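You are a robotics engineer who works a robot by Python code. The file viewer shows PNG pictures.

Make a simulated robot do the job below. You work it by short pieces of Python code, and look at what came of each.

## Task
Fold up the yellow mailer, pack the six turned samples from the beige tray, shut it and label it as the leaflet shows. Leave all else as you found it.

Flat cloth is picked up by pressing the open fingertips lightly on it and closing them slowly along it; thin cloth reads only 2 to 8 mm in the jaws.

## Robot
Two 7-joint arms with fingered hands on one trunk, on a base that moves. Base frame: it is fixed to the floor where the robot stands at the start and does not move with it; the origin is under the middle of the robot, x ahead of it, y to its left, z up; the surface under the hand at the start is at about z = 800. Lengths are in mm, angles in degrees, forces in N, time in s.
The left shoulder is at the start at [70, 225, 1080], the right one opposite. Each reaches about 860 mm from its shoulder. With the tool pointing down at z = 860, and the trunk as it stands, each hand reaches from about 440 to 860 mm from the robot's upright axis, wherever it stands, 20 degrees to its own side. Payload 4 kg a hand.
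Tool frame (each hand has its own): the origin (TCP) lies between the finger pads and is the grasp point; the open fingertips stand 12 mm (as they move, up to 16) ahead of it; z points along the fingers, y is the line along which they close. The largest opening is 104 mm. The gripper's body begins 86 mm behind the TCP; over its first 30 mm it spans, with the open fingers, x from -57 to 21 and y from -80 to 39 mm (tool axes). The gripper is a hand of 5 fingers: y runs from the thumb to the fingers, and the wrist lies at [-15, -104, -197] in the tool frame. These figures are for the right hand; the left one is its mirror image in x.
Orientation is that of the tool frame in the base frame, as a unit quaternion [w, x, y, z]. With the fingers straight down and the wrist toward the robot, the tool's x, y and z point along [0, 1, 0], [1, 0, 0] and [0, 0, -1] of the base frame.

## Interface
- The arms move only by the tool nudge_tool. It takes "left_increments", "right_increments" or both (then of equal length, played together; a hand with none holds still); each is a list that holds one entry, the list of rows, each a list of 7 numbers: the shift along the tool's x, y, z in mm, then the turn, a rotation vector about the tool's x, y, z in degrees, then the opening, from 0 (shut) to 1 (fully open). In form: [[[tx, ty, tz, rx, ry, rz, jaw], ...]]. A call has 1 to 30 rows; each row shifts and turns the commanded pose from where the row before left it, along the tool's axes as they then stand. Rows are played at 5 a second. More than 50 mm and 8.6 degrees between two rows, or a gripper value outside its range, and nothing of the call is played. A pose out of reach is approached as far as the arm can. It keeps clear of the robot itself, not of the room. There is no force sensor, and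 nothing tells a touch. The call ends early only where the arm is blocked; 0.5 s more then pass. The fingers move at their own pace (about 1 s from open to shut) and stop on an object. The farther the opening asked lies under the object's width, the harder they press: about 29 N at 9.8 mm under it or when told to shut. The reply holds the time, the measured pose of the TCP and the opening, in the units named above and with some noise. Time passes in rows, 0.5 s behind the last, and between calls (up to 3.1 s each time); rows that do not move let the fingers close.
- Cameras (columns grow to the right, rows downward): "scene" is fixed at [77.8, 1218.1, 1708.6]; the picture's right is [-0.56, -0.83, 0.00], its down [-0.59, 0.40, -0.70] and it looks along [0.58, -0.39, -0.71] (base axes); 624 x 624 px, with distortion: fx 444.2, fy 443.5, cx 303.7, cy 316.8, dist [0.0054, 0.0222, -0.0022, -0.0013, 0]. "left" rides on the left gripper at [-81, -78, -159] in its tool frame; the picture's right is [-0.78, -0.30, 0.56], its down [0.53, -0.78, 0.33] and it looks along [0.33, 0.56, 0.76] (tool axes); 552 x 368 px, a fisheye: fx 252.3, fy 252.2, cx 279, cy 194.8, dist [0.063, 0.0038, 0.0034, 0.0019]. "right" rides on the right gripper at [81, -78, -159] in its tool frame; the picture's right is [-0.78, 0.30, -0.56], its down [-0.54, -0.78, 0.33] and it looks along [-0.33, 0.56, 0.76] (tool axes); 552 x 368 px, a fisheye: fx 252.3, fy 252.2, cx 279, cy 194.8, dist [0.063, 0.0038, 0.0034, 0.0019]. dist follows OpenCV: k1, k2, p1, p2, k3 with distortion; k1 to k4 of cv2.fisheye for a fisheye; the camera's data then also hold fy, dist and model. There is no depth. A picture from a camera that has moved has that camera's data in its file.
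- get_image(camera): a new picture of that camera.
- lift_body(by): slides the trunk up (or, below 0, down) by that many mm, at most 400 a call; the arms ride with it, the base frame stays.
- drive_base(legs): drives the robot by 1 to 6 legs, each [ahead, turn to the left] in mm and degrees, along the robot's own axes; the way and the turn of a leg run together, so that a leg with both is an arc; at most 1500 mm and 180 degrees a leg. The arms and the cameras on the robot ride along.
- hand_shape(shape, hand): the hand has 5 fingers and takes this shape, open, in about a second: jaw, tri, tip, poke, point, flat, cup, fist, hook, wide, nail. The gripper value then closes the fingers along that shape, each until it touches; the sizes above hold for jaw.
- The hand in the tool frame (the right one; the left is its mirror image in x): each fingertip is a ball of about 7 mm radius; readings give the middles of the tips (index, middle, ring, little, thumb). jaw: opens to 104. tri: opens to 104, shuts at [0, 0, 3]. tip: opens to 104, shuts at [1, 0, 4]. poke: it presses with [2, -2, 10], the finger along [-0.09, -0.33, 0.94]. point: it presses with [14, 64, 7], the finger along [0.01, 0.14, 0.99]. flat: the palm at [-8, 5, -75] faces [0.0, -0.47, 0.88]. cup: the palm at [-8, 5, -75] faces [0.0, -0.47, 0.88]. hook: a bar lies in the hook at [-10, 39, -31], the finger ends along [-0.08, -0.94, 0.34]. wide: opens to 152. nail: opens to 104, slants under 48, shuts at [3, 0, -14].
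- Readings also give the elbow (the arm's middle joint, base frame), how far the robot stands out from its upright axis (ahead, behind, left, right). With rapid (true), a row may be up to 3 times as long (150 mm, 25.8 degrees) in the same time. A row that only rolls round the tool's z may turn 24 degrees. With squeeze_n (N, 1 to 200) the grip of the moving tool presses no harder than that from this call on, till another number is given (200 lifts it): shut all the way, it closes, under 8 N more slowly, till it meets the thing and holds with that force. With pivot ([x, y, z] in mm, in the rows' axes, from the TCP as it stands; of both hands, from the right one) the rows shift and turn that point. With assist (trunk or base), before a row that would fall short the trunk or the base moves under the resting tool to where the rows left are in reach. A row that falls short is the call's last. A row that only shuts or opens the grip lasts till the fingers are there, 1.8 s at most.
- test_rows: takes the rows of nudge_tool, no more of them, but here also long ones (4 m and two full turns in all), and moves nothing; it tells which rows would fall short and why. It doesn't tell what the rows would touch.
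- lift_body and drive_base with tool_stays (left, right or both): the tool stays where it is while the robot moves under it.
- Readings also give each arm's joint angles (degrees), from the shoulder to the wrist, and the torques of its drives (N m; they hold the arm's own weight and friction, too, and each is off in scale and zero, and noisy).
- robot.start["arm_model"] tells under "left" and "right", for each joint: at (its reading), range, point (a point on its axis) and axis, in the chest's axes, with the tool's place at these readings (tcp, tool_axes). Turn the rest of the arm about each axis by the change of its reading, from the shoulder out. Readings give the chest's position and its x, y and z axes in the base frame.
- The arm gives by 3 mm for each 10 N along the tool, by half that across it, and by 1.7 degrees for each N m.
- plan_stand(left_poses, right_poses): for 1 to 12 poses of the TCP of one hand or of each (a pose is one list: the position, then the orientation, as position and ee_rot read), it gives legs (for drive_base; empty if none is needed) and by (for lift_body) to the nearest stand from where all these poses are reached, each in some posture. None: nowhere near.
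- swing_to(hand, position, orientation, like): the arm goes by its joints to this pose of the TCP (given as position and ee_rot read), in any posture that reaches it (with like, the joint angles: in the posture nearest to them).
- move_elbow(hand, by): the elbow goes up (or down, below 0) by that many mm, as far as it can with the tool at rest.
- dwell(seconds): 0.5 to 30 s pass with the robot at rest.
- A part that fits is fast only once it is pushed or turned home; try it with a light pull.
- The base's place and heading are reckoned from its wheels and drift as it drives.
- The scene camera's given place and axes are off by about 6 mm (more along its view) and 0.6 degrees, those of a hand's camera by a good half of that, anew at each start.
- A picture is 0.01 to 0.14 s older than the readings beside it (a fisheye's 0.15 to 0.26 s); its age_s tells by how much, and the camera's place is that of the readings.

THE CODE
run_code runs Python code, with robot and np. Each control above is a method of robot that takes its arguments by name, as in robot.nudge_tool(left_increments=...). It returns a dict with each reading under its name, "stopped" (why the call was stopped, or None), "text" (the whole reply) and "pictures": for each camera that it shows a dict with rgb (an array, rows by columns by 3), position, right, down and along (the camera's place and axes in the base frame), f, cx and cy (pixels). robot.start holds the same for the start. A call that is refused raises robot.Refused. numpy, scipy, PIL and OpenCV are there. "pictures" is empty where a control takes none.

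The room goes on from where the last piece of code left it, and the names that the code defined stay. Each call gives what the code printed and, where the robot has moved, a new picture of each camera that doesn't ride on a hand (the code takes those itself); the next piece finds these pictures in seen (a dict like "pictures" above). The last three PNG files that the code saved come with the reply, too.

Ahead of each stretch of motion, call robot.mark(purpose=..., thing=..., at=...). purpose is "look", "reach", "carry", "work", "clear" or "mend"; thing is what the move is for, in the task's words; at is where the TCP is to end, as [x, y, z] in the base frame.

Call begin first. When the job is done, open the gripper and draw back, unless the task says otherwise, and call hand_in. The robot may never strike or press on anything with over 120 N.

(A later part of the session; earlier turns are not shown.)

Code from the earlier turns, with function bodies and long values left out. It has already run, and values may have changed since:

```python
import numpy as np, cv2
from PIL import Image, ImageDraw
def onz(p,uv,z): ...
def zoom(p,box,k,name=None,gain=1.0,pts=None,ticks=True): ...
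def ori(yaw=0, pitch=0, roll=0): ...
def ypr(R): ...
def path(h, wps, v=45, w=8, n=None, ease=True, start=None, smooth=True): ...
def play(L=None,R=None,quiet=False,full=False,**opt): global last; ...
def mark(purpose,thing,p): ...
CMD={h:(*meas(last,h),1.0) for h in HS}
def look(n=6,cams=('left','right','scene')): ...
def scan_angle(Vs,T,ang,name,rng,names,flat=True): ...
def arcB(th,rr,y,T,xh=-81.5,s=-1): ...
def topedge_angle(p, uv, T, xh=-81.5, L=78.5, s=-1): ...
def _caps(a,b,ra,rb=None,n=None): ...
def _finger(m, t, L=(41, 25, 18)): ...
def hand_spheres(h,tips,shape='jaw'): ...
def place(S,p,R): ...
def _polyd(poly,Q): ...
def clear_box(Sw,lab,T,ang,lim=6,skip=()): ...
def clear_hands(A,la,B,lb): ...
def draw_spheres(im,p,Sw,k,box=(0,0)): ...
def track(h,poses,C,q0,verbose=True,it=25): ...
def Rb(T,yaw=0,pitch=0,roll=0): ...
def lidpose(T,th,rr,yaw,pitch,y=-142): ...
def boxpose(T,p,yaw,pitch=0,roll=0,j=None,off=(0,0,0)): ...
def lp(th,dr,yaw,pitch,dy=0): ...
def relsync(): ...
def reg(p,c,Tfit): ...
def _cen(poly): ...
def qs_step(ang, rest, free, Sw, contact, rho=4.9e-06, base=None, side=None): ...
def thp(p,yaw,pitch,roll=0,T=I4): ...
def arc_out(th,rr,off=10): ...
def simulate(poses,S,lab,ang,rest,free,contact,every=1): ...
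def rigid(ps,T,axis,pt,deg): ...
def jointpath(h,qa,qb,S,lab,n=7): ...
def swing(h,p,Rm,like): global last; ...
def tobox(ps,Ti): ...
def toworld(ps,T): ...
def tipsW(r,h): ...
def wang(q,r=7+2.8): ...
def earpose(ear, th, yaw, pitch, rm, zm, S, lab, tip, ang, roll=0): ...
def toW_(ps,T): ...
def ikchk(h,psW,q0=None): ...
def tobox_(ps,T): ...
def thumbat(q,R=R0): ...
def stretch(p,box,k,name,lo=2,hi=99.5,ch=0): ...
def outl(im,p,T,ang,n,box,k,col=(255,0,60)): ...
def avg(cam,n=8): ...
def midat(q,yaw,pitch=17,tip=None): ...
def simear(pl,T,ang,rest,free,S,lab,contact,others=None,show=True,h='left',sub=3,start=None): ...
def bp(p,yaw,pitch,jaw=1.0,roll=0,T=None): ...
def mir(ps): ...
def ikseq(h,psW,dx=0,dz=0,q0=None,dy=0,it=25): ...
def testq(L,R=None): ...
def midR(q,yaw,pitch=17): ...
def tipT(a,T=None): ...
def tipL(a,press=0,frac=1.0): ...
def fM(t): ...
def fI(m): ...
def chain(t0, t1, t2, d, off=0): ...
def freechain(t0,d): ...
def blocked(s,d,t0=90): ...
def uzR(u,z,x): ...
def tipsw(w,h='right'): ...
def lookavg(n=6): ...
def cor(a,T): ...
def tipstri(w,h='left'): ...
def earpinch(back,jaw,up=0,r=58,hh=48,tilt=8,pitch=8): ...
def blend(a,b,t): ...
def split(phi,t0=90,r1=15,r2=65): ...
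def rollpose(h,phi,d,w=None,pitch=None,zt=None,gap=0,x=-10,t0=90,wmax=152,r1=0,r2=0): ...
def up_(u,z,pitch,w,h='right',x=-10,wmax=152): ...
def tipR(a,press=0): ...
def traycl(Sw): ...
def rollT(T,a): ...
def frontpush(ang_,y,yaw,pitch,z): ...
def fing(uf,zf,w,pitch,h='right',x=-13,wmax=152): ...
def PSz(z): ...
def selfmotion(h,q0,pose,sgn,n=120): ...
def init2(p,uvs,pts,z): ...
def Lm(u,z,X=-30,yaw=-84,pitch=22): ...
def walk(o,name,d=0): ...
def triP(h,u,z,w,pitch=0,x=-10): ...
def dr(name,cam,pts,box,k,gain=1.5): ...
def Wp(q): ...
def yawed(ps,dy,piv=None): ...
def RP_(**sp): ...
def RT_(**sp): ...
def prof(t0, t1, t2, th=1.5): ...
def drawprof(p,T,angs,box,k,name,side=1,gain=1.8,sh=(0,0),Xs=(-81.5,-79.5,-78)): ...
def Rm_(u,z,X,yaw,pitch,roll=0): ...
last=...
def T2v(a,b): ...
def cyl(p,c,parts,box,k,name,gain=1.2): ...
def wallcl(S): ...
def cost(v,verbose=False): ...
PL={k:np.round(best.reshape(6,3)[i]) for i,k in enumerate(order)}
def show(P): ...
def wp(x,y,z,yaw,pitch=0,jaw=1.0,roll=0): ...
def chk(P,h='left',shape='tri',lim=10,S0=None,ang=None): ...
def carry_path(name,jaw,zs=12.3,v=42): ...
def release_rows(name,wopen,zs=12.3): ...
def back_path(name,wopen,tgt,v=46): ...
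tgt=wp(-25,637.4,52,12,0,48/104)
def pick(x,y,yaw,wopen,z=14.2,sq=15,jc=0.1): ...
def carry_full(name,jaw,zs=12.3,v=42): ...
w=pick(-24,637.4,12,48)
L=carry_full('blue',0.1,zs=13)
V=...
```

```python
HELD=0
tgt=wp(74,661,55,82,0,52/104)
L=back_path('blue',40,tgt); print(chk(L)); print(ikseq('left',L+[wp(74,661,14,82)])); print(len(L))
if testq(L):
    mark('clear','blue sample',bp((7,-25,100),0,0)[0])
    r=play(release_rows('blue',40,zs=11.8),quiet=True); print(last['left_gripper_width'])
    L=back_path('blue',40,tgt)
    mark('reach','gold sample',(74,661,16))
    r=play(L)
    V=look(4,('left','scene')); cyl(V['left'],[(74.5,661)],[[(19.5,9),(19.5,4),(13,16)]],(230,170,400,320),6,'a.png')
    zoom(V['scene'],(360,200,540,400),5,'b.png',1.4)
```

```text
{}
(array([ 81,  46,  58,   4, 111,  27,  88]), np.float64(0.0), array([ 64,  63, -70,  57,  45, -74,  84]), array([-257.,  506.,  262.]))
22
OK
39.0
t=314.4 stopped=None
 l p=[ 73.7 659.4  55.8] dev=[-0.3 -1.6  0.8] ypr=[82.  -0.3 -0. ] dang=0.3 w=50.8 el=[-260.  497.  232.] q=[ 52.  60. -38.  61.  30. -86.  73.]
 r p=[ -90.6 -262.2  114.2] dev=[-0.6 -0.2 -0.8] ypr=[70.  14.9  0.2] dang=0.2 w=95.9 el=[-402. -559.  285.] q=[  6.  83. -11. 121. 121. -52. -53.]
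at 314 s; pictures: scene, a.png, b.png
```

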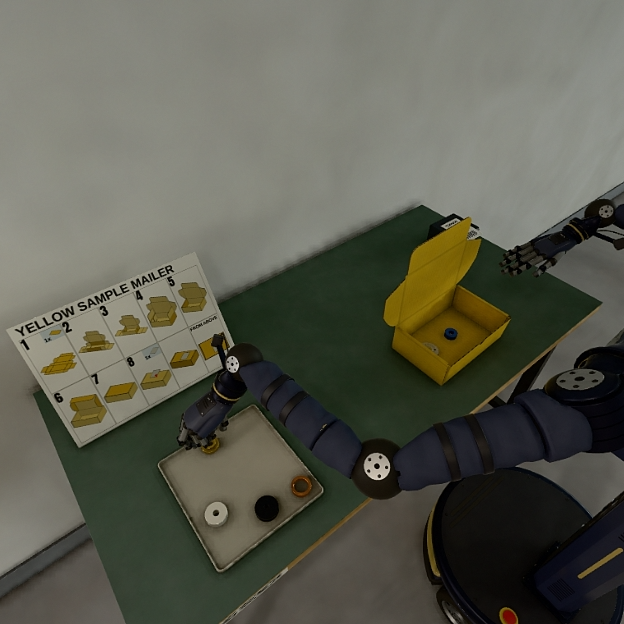

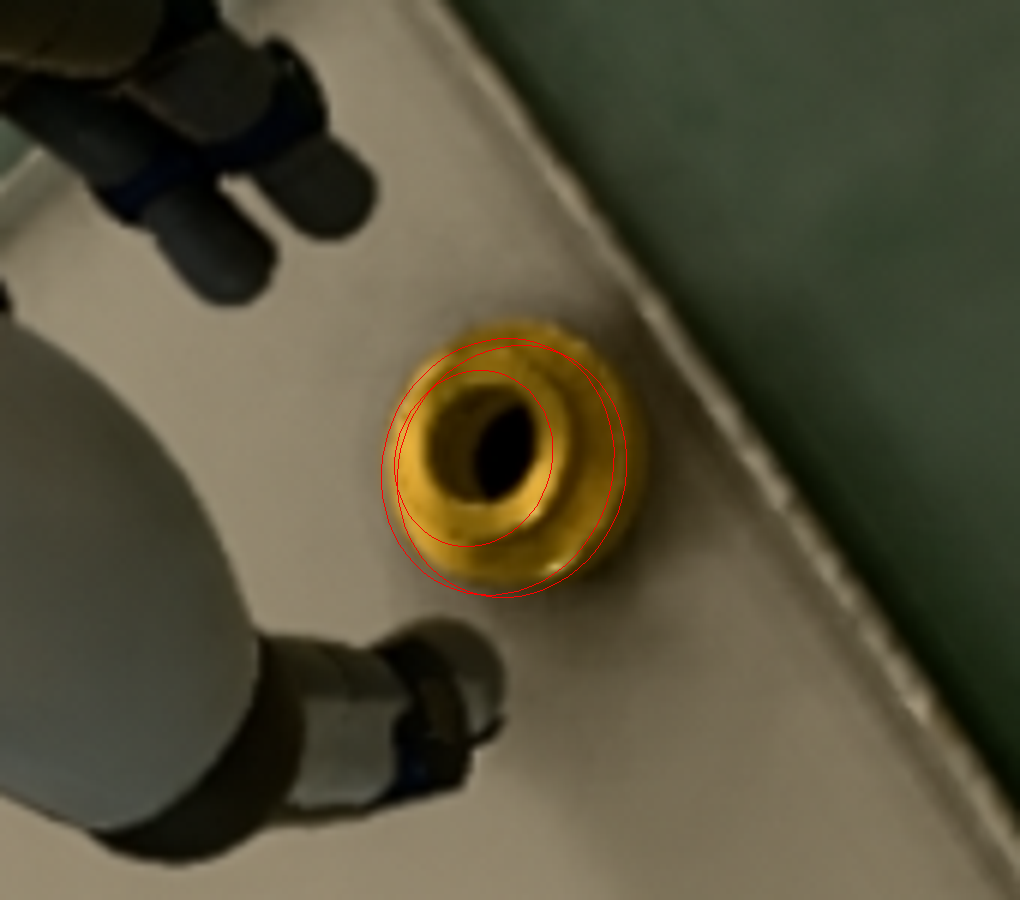

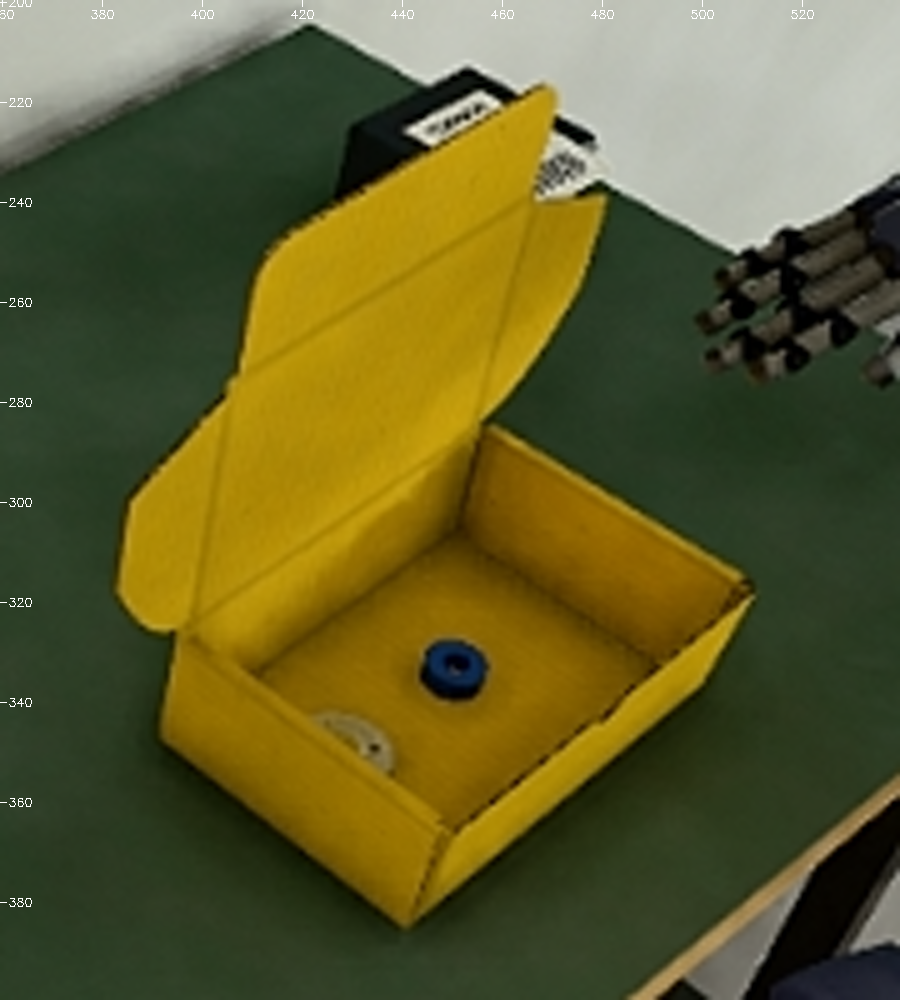

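```python
def px(u,v,box=(230,170),k=6): return (u/k+box[0]-0.5,v/k+box[1]-0.5)
for z in (14,16,18): print(z,onz(V['left'],px(484,443),z))
for z in (8,10): print(z,onz(V['left'],px(515,452),z))
print(onz(V['left'],px(740,430),8),onz(V['left'],px(690,440),4))
cyl(V['left'],[(77.3,661.8)],[[(19.5,10),(19.5,4),(13,17)]],(270,210,360,290),10,'a.png',1.5)
```

```text
14 [[ 76.6 662.6  14. ]]
16 [[ 77.2 661.7  16. ]]
18 [[ 77.9 660.8  18. ]]
8 [[ 78.2 660.9   8. ]]
10 [[ 78.8 660.1  10. ]]
[[107.8 642.3   8. ]] [[100.4 647.1   4. ]]
at 314 s; pictures: a.png
```

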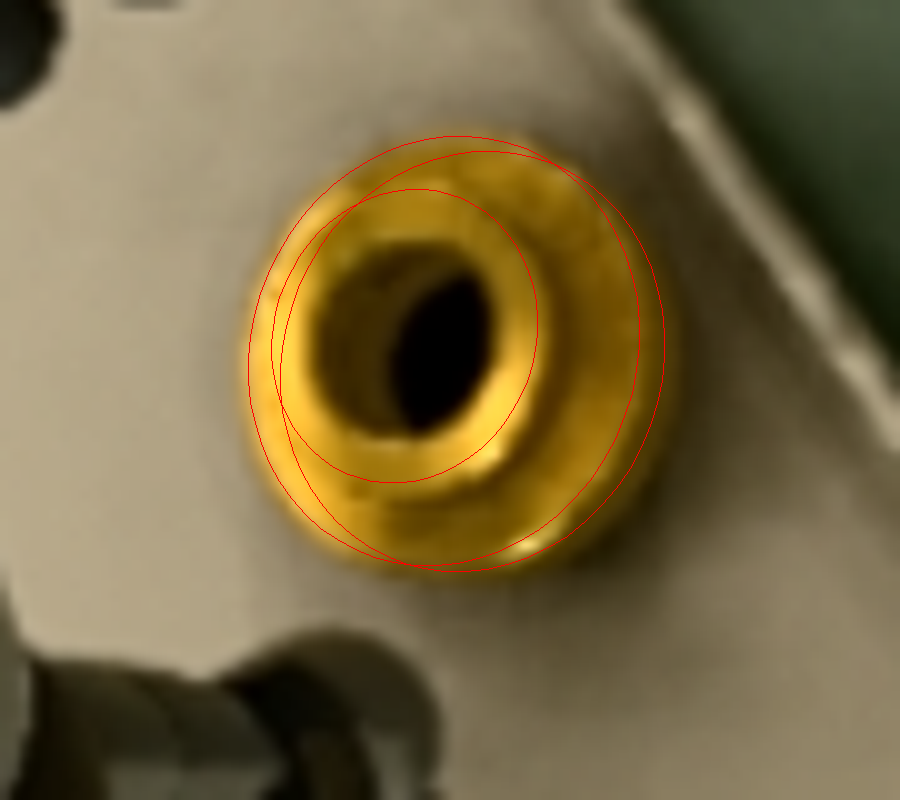

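```python
w=pick(77.5,662.5,82,52,z=13.2,jc=0.15)
V=look(2,('left',)); zoom(V['left'],(230,170,400,320),5,'b.png',1.2)
```

```text
t=317.7 stopped=None
 l p=[ 76.8 662.3  16.2] dev=[-0.7 -0.2  3. ] ypr=[81.7 -0.1 -0. ] dang=0.3 w=32.0 el=[-255.  490.  217.] q=[ 50.  57. -38.  56.  29. -80.  75.]
 r p=[ -91.1 -262.3  114.4] dev=[-1.1 -0.3 -0.6] ypr=[70.  14.9  0.2] dang=0.2 w=95.9 el=[-401. -556.  282.] q=[  6.  83. -11. 121. 121. -52. -53.]
32.0 [[-9.0, 21.4, 4.2], [9.1, 23.4, 4.0], [24.5, -6.5, -65.3], [36.2, -6.9, -69.9], [-0.1, -24.1, 3.3]]
at 318 s; pictures: scene, b.png
```

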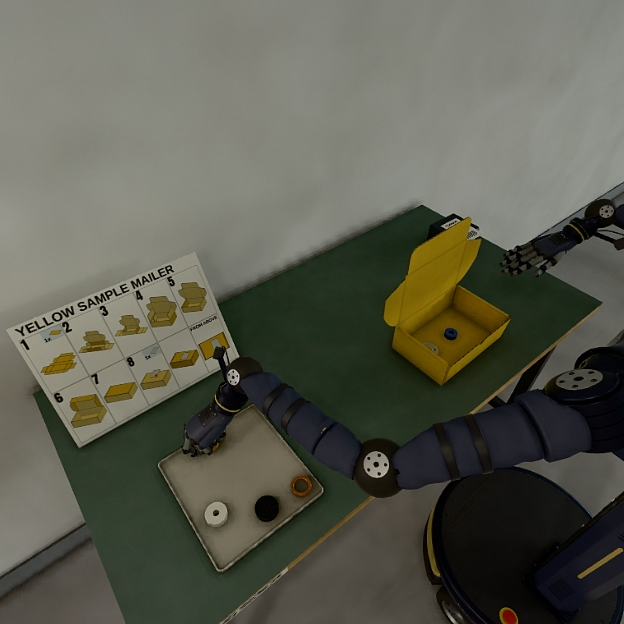

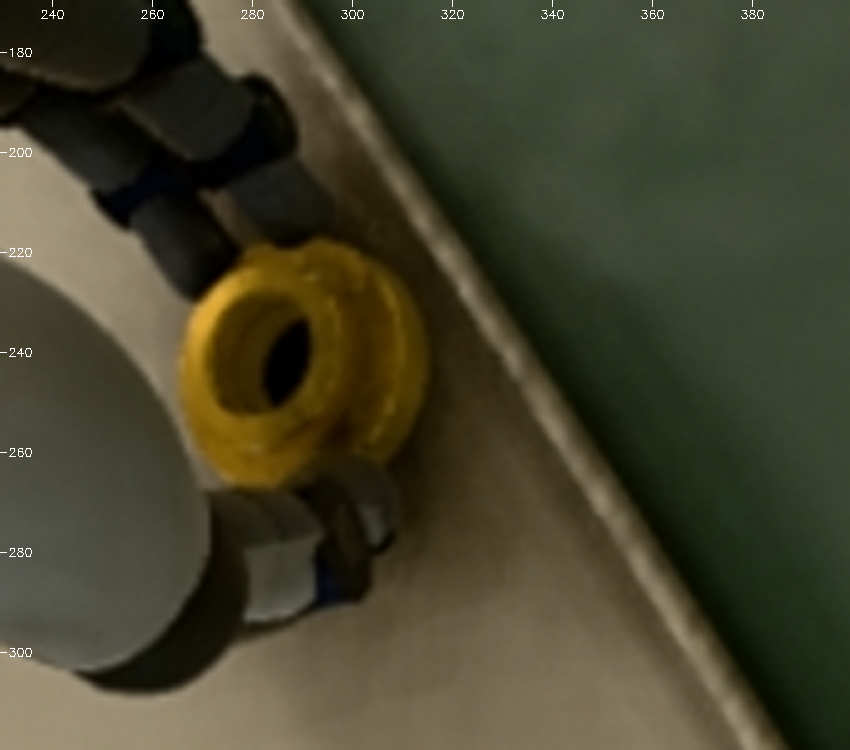

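```python
HELD=32
x,y,yaw=PL['gold']; mark('carry','gold sample',bp((x,y,13),0,0)[0])
L=path('left',[wp(77,661,40,82,0,0.15),wp(62,625,80,72,0,0.15)],v=25)
r=play(L); print(last['left_gripper_width'],last['left_fingertips'])
V=look(2,('left',)); zoom(V['left'],(230,170,400,320),5,'b.png',1.2)
```

```text
t=319.4 stopped=None
 l p=[ 62.1 624.9  80.4] dev=[ 0.1 -0.1  0.4] ypr=[72.2 -0.3  0.2] dang=0.4 w=27.0 el=[-293.  521.  243.] q=[ 47.  66. -36.  76.  36. -87.  72.]
 r p=[ -90.6 -262.1  114.1] dev=[-0.6 -0.1 -0.9] ypr=[70.1 14.9  0.2] dang=0.2 w=95.9 el=[-403. -555.  286.] q=[  6.  83. -11. 121. 120. -51. -53.]
27.0 [[-9.6, 19.9, 3.3], [9.5, 20.5, 4.4], [25.4, -4.3, -64.8], [36.8, -5.3, -70.9], [-0.2, -20.7, 1.4]]
at 319 s; pictures: scene, b.png
```

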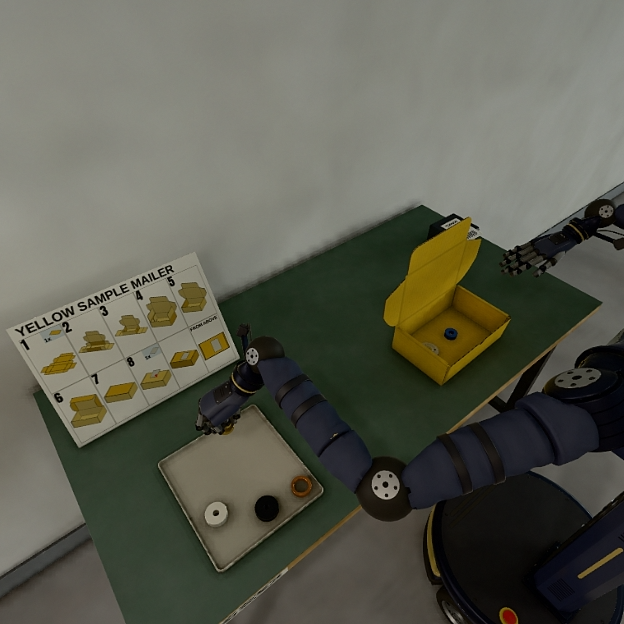

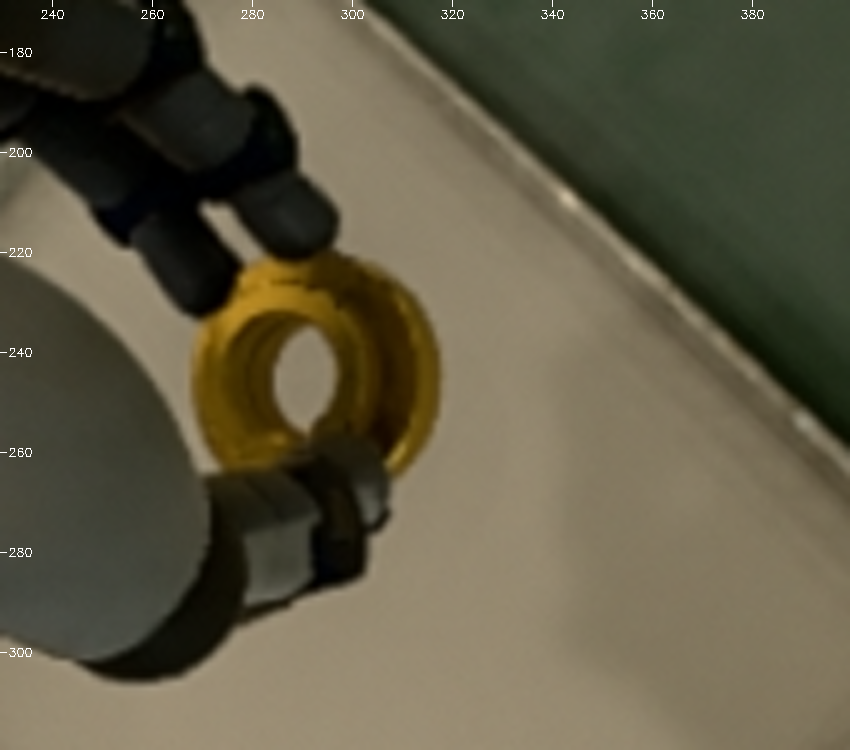

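```python
V2=look(4,('left',)); zoom(V2['left'],(250,200,340,290),10,'a.png',1.4); zoom(V['left'],(250,200,340,290),10,'b.png',1.4)
```

```text
at 319 s; pictures: a.png, b.png
```

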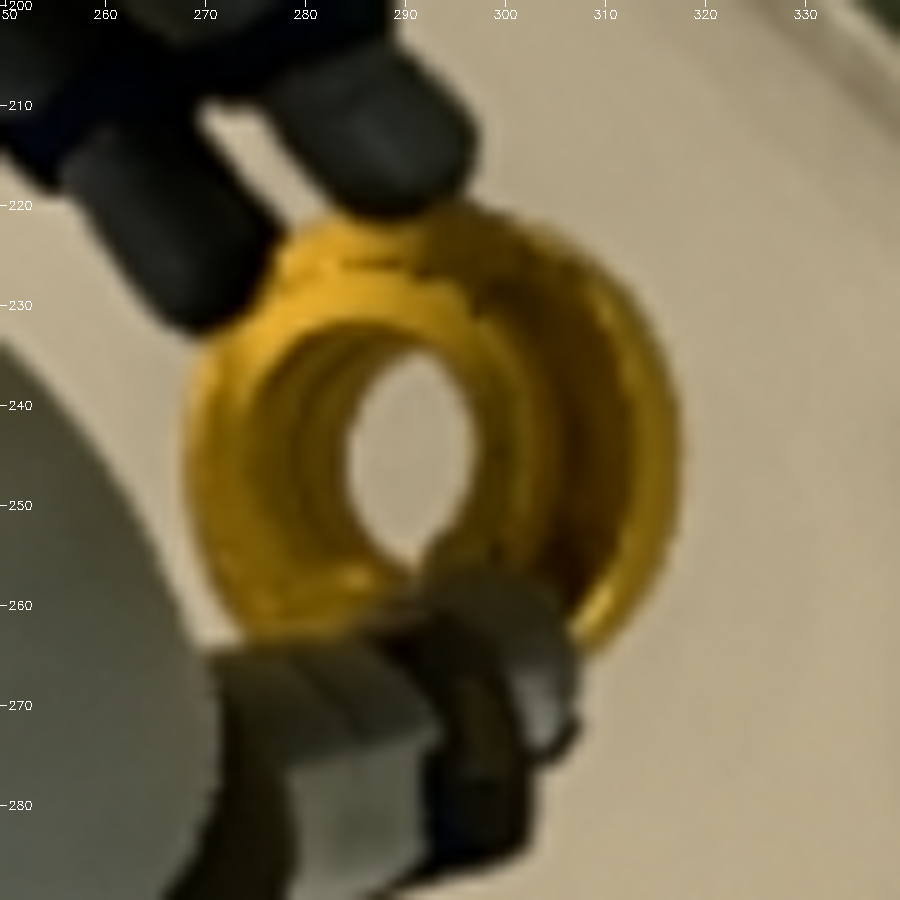

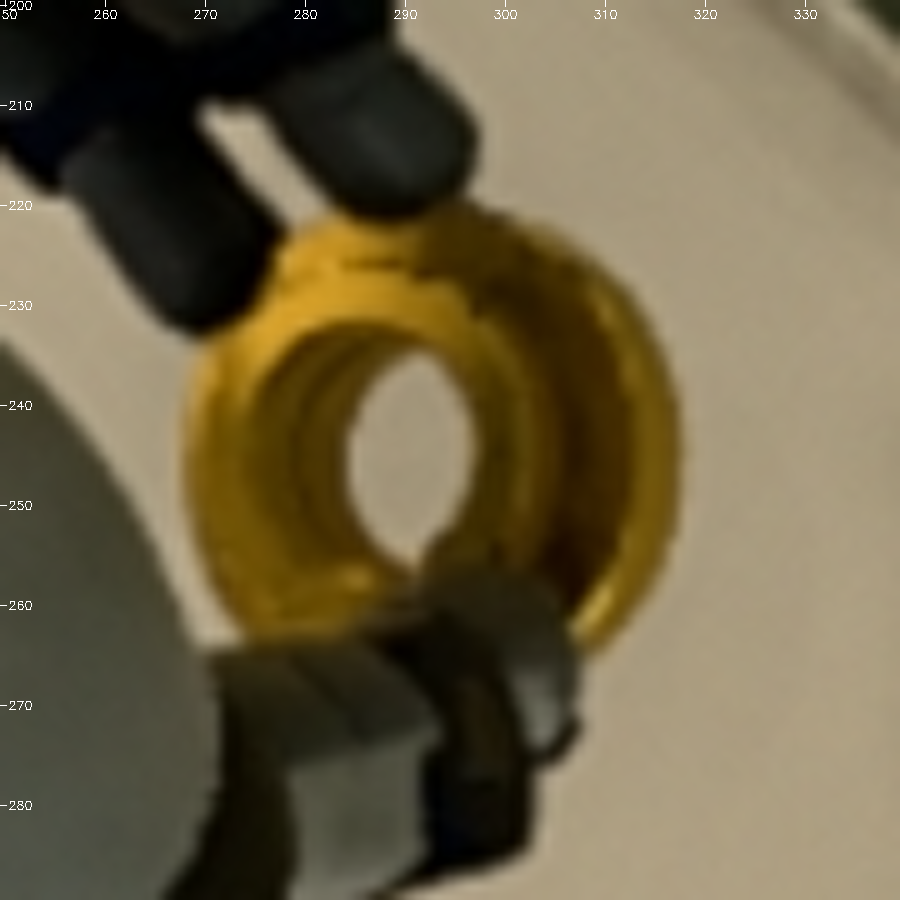

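```python
def carry_from(name,jaw,zs,v=36,zfar=112):
    x,y,yaw=PL[name]; p0,R0,_=CMD['left']; y0=ypr(R0)[0]
    top=bp((x,y,102),yaw,0,jaw); mid=bp((x-4,y+(190-y)*0.55,126),yaw+ (y0-yaw)*0.12,0,jaw); far=bp((20,330,zfar),yaw+(y0-yaw)*0.45,0,jaw)
    return path('left',[far,mid,top,bp((x,y,50),yaw,0,jaw),bp((x,y,zs+5),yaw,0,jaw)],v=v)+[bp((x,y,zs),yaw,0,jaw)]
L=carry_from('gold',0.15,17); print(chk(L),ikseq('left',L),len(L))
if testq(L):
    r=play(L); print(last['left_gripper_width'],last['left_fingertips'])
    V=look(3,('left',)); zoom(V['left'],(180,130,400,340),5,'a.png',1.5)
```

```text
{} (array([ 85,  57,  58,   6, 111,  30,  93]), np.float64(0.0), array([ 65,  34, -86, 122,  34, -75,  64]), array([-152.,  386.,  210.])) 23
OK
t=325.2 stopped=None
 l p=[-35.2  16.8  21.1] dev=[-0.7  0.3  2.6] ypr=[-27.3   0.1  -0.2] dang=0.3 w=14.5 el=[-193.  365.  130.] q=[ 46.  30. -64. 122.  29. -84.  49.]
 r p=[ -90.9 -262.4  114.3] dev=[-0.9 -0.4 -0.7] ypr=[70.  15.   0.1] dang=0.1 w=95.9 el=[-403. -555.  286.] q=[  6.  83. -11. 121. 120. -51. -53.]
14.5 [[-9.0, 15.2, 4.1], [7.6, 15.9, 3.6], [24.2, -7.1, -55.9], [36.4, -8.6, -62.1], [-0.5, -15.7, 2.6]]
at 325 s; pictures: scene, a.png
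```

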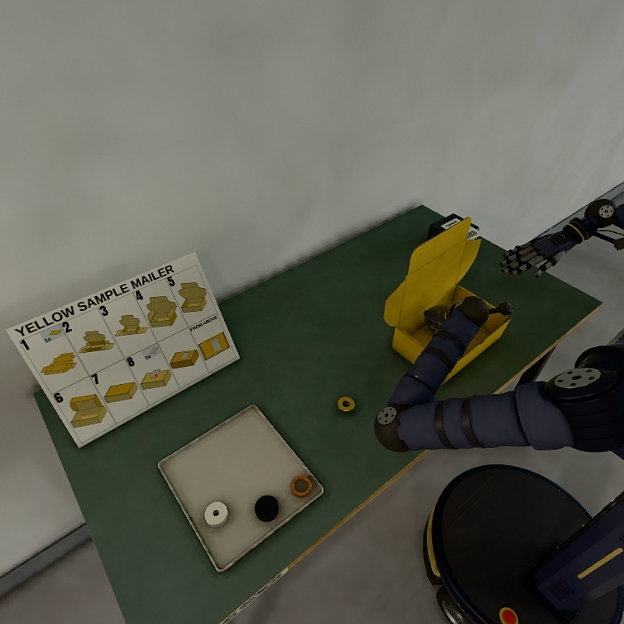

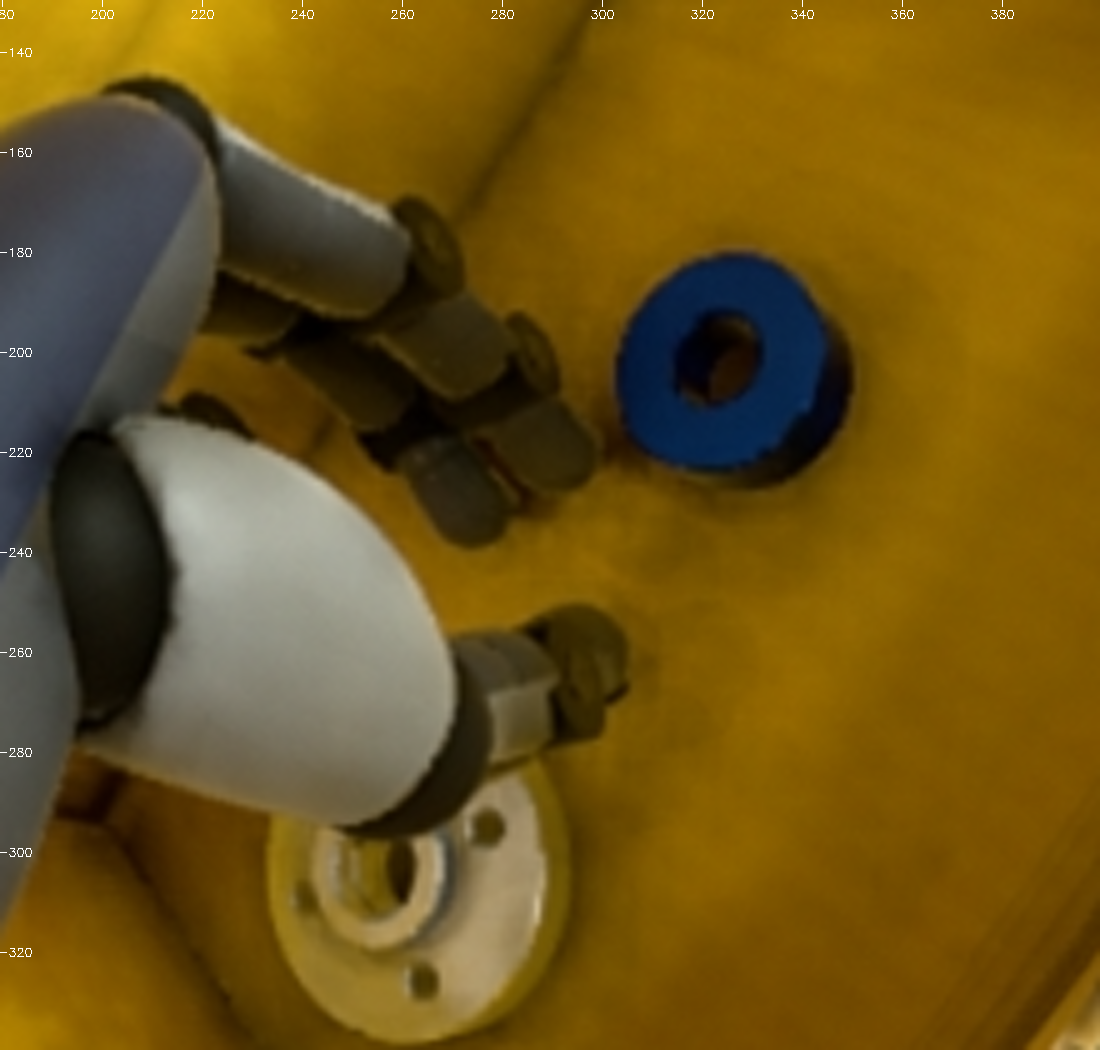

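```python
V=look(6,('scene',)); zoom(V['scene'],(326,385,366,425),22,'a.png',1.6)
print(onz(V['scene'],(346,404.3),8))
```

```text
[[-34.9 351.8   8. ]]
at 325 s; pictures: a.png
```

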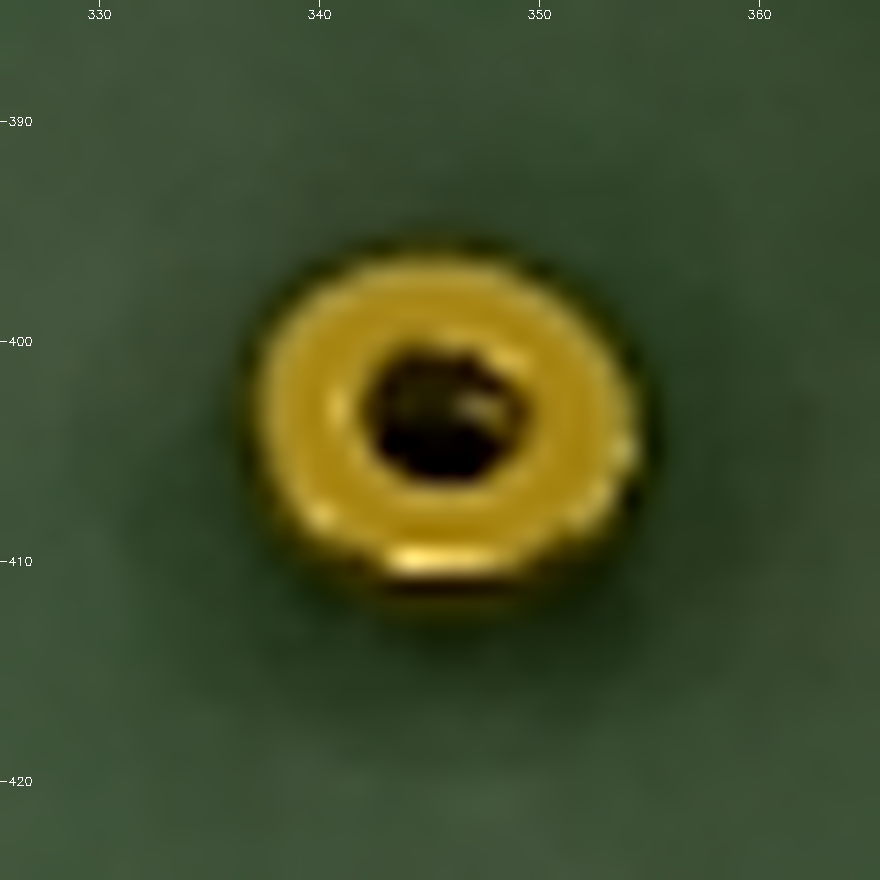

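```python
g=onz(V['scene'],(345.6,403.1),13)[0]; print(g)
x,y,yaw=PL['gold']; HELD=0
tgt=wp(g[0]+1,g[1],48,-12,0,56/104)
L=path('left',[bp((x,y,55),yaw,0,0.2),bp((x,y,100),yaw,0,0.25),bp((x-3,110,126),yaw+3,0,0.35),bp((x+4,240,120),yaw+9,0,0.5),wp(g[0]+1,g[1]-18,80,-13,0,56/104),tgt],v=44)
print(chk(L),ikseq('left',L),len(L))
if testq(L):
    mark('mend','gold sample',(g[0],g[1],13)); r=play(L)
    V=look(4,('left',)); cyl(V['left'],[(g[0]+1,g[1])],[[(20,13),(20,7),(13,0)]],(230,170,400,320),6,'a.png')
```

```text
[-34.1 352.7  13. ]
{} (array([ 89,  55,  65,   9, 100,  32, 107]), np.float64(0.0), array([ 51,  90, -68, 124,  59, -44,  35]), array([-386.,  550.,  322.])) 14
OK
t=328.5 stopped=None
 l p=[-32.8 352.2  49. ] dev=[ 0.3 -0.5  1. ] ypr=[-12.    0.   -0.2] dang=0.2 w=55.5 el=[-386.  550.  321.] q=[ 23.  89. -39. 124.  60. -44.  35.]
 r p=[ -90.9 -262.3  114.3] dev=[-0.9 -0.3 -0.7] ypr=[70.  15.   0.1] dang=0.1 w=95.9 el=[-403. -555.  286.] q=[  5.  83. -11. 121. 120. -51. -53.]
at 328 s; pictures: scene, a.png
```

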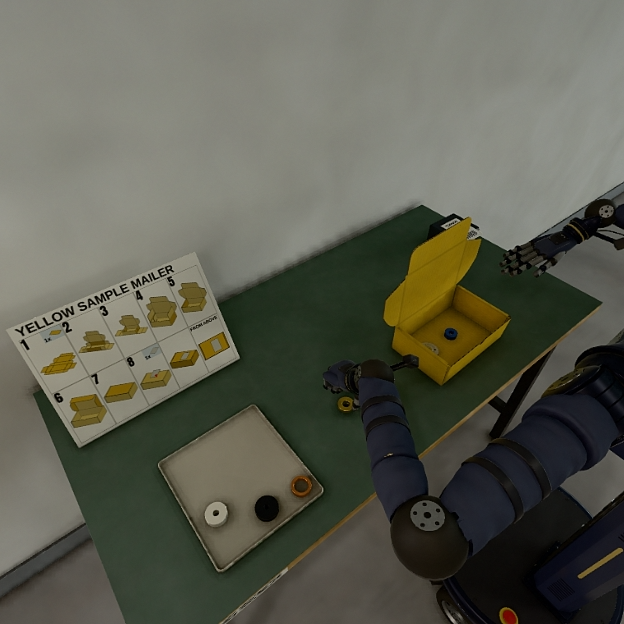

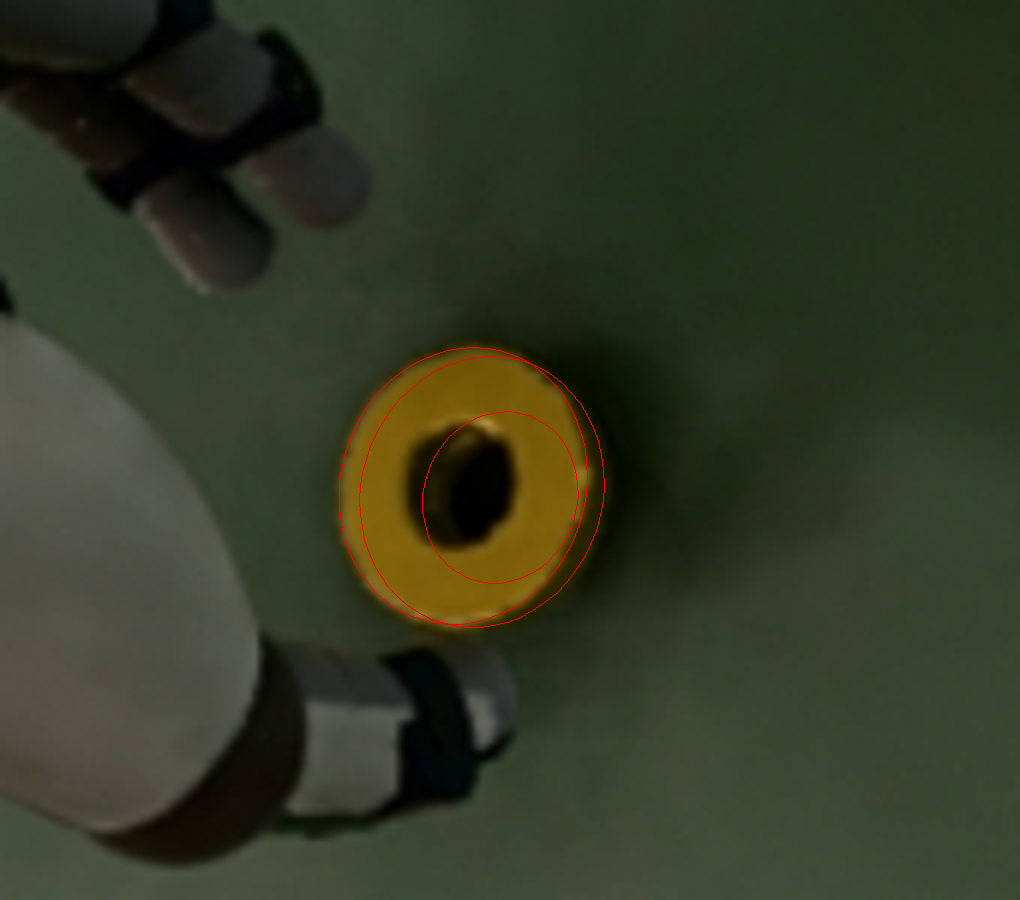

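```python
w=pick(-33.3,353,-12,56,z=10.3,jc=0.1)
V=look(2,('left',)); zoom(V['left'],(250,200,340,290),8,'a.png',1.6)
if w>28:
    L=path('left',[wp(-33.5,352,35,-12,0,0.1),wp(-34,325,65,-14,0,0.1)],v=22)
    r=play(L); print(last['left_gripper_width'],last['left_fingertips'])
    V=look(2,('left',)); zoom(V['left'],(250,200,340,290),8,'b.png',1.6)
```

```text
t=331.1 stopped=None
 l p=[-33.8 353.   12.5] dev=[-0.5 -0.   2.2] ypr=[-12.  -0.   0.] dang=0.0 w=32.2 el=[-383.  551.  304.] q=[ 20.  86. -42. 122.  53. -41.  37.]
 r p=[ -90.8 -262.3  114.3] dev=[-0.8 -0.3 -0.7] ypr=[70.  15.   0.1] dang=0.1 w=95.9 el=[-403. -555.  286.] q=[  5.  83. -11. 121. 120. -51. -53.]
32.2 [[-9.7, 22.2, 3.7], [8.7, 24.2, 3.7], [25.2, -7.4, -59.9], [36.2, -7.0, -65.4], [-0.1, -23.9, 2.9]]
t=332.6 stopped=None
 l p=[-32.6 323.7  66. ] dev=[ 1.4 -1.3  1. ] ypr=[-13.7  -0.1  -0.1] dang=0.4 w=31.0 el=[-376.  549.  302.] q=[ 26.  86. -37. 127.  60. -51.  35.]
 r p=[ -90.8 -262.2  114.3] dev=[-0.8 -0.2 -0.7] ypr=[70.  15.   0.1] dang=0.1 w=95.9 el=[-403. -555.  286.] q=[  5.  83. -11. 121. 120. -51. -53.]
31.0 [[-7.9, 21.3, 4.0], [9.4, 22.5, 4.3], [24.7, -3.7, -65.2], [36.9, -4.8, -71.3], [0.7, -23.5, 2.9]]
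at 333 s; pictures: scene, a.png, b.png
```

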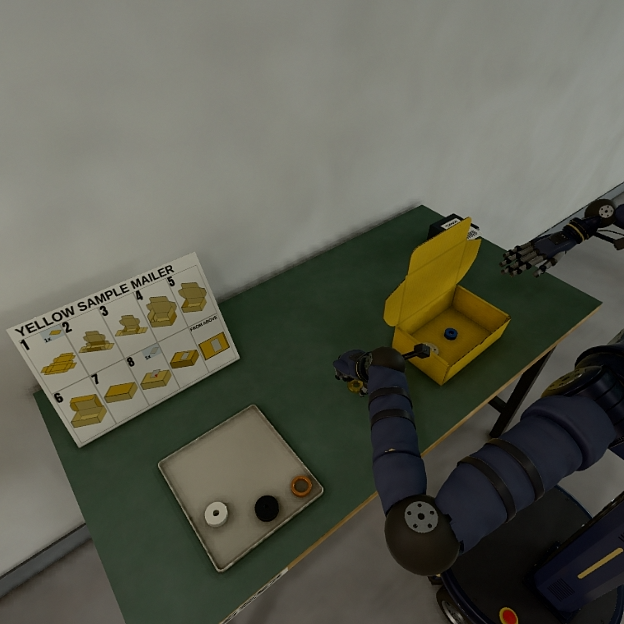

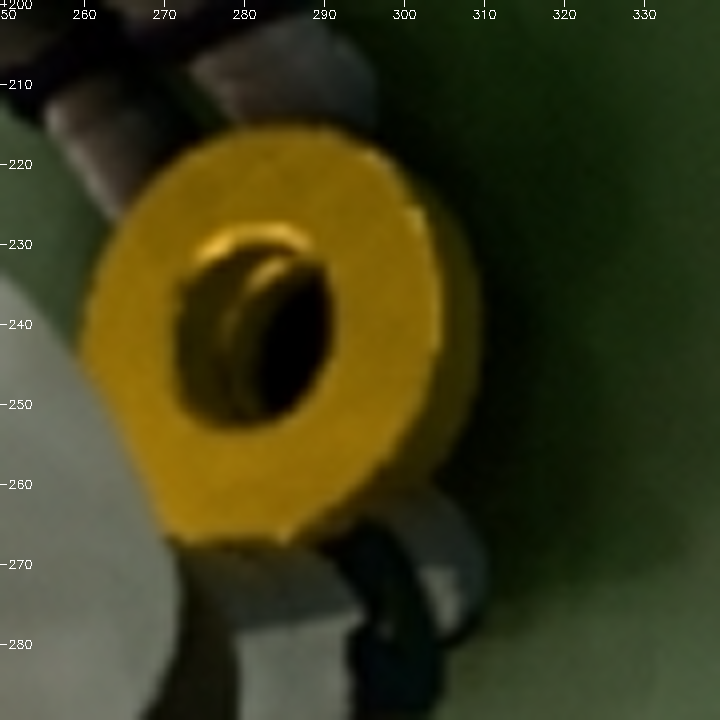

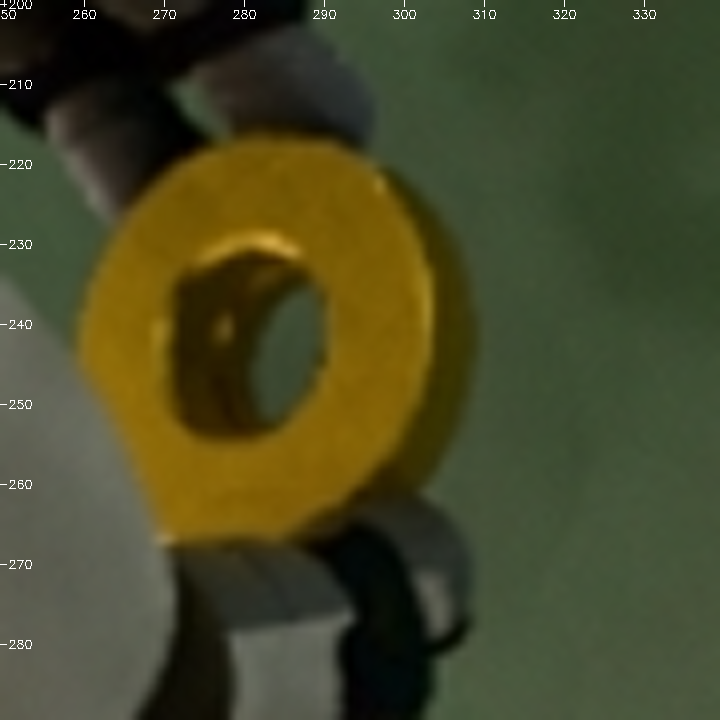

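```python
HELD=31; x,y,yaw=PL['gold']; j=0.1
L=path('left',[bp((x+3,240,112),yaw+9,0,j),bp((x-3,110,126),yaw+3,0,j),bp((x,y,100),yaw,0,j),bp((x,y,50),yaw,0,j),bp((x,y,16),yaw,0,j)],v=38)+[bp((x,y,11.2),yaw,0,j)]
print(chk(L),len(L))
if testq(L):
    mark('carry','gold sample',L[-1][0]); r=play(L); print(last['left_gripper_width'],last['left_fingertips'])
    V=look(3,('left',)); zoom(V['left'],(180,130,400,340),5,'a.png',1.5)
```

```text
{} 14
OK
t=335.8 stopped=None
 l p=[-34.5  15.5  15.5] dev=[ 0.  -0.9  2.8] ypr=[-27.3   0.   -0.2] dang=0.2 w=31.0 el=[-193.  364.  125.] q=[ 45.  30. -65. 122.  28. -84.  49.]
 r p=[ -90.8 -262.4  114.2] dev=[-0.8 -0.4 -0.8] ypr=[70.  15.   0.1] dang=0.1 w=95.9 el=[-406. -559.  288.] q=[  6.  83. -11. 121. 120. -52. -53.]
31.0 [[-7.9, 21.3, 4.0], [9.4, 22.5, 4.3], [24.7, -3.7, -65.2], [36.9, -4.8, -71.3], [0.7, -23.5, 2.9]]
at 336 s; pictures: scene, a.png
```

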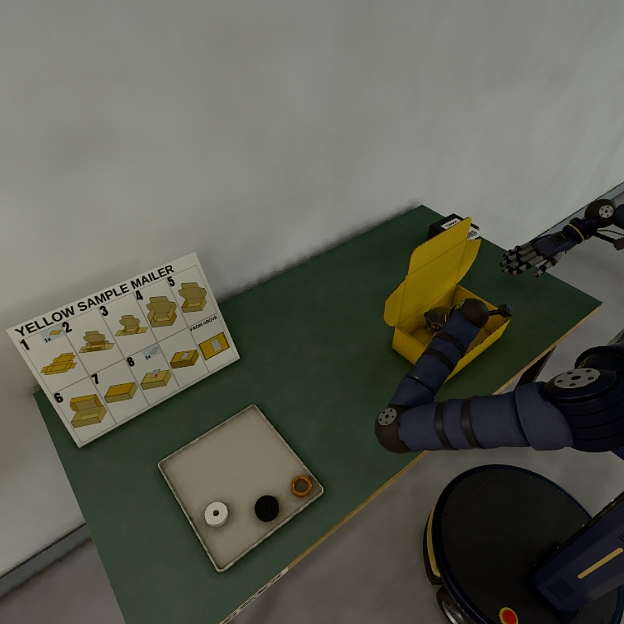

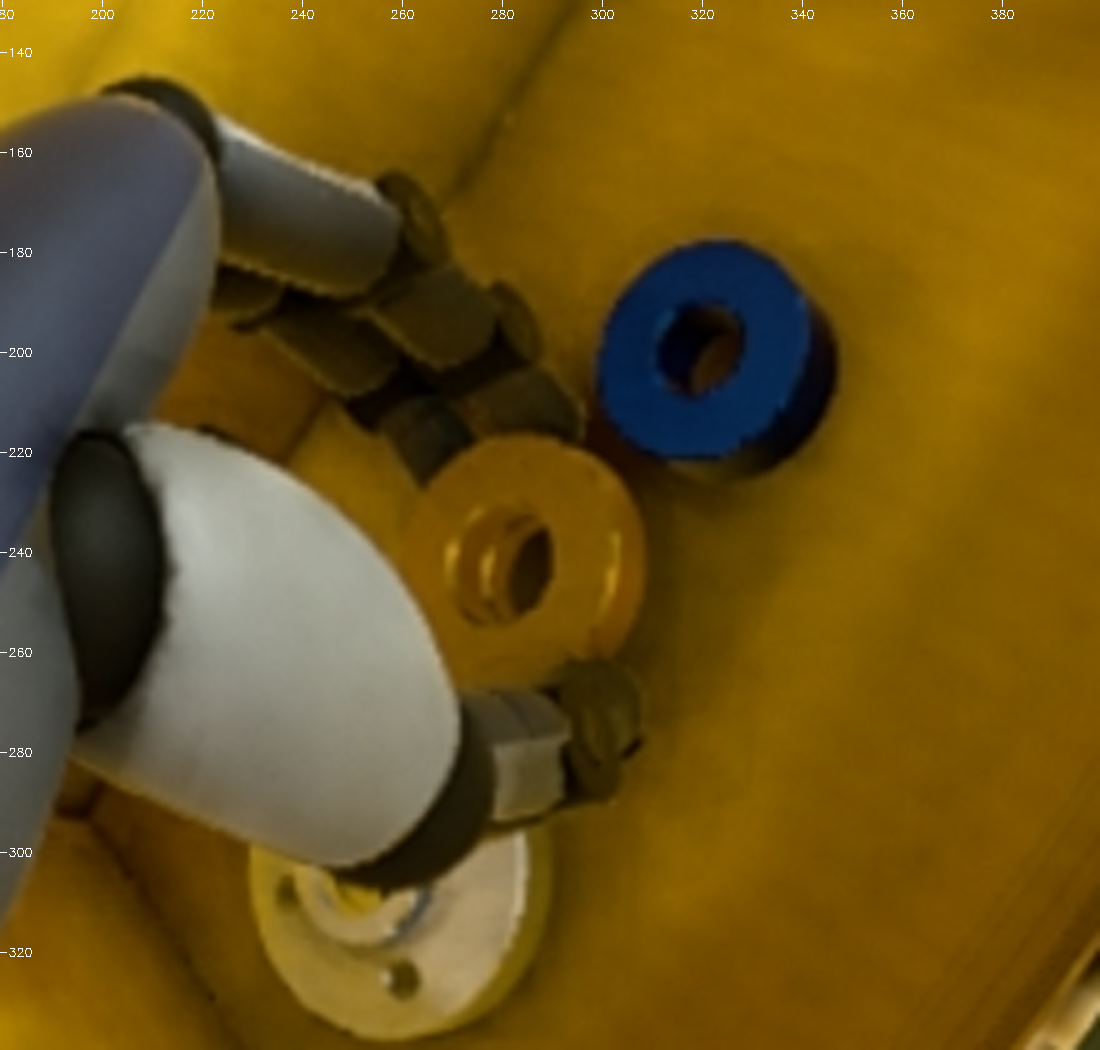

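```python
HELD=0
for yw in (-50,45):
    tgt=wp(-119,639.6,55,yw,0,60/104); L=back_path('gold',48,tgt); print(yw,chk(L),ikseq('left',L+[wp(-119,639.6,14,yw)]),len(L)); testq(L)
```

```text
-50 {} (array([90, 44, 54, 10, 19, 32, 73]), np.float64(0.0), array([ 66,  93, -93,  61, 145, -69, -99]), array([-403.,  552.,  324.])) 21
OK
45 {} (array([ 87,  35,  64,   6, 104,  32,  96]), np.float64(0.0), array([ 43, 107, -77, 103,  51, -35,  76]), array([-457.,  544.,  388.])) 21
OK
at 336 s; pictures: scene
```

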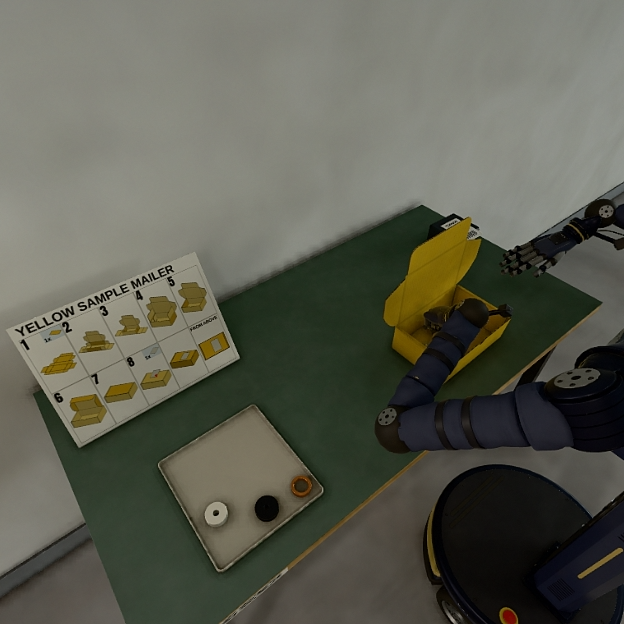

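```python
tgt=wp(-118,639.6,55,42,0,60/104)
mark('clear','gold sample',bp((14,17,100),0,0)[0])
r=play(release_rows('gold',48,zs=11.2),quiet=True); print(last['left_gripper_width'])
L=back_path('gold',48,tgt)
mark('reach','black sample',(-118,639.6,17))
r=play(L)
V=look(4,('left','scene')); cyl(V['left'],[(-119,639.6)],[[(23,19),(23,4)]],(230,170,400,320),6,'a.png',1.8)
zoom(V['scene'],(360,260,540,400),5,'b.png',1.4)
Image.fromarray(V['left']['rgb'].astype(np.uint8)).resize((1104,736),Image.BICUBIC).save('c.png')
```

```text
48.1
t=342.0 stopped=None
 l p=[-117.9  638.6   57.5] dev=[ 0.1 -1.   2.5] ypr=[41.8 -0.3 -0.4] dang=0.5 w=58.9 el=[-457.  533.  430.] q=[ 30. 113. -64. 105.  61. -30.  68.]
 r p=[ -90.9 -262.2  114.3] dev=[-0.9 -0.2 -0.7] ypr=[70.  15.   0.1] dang=0.1 w=95.9 el=[-406. -559.  288.] q=[  6.  83. -11. 121. 120. -52. -53.]
at 342 s; pictures: scene, a.png, b.png, c.png
```

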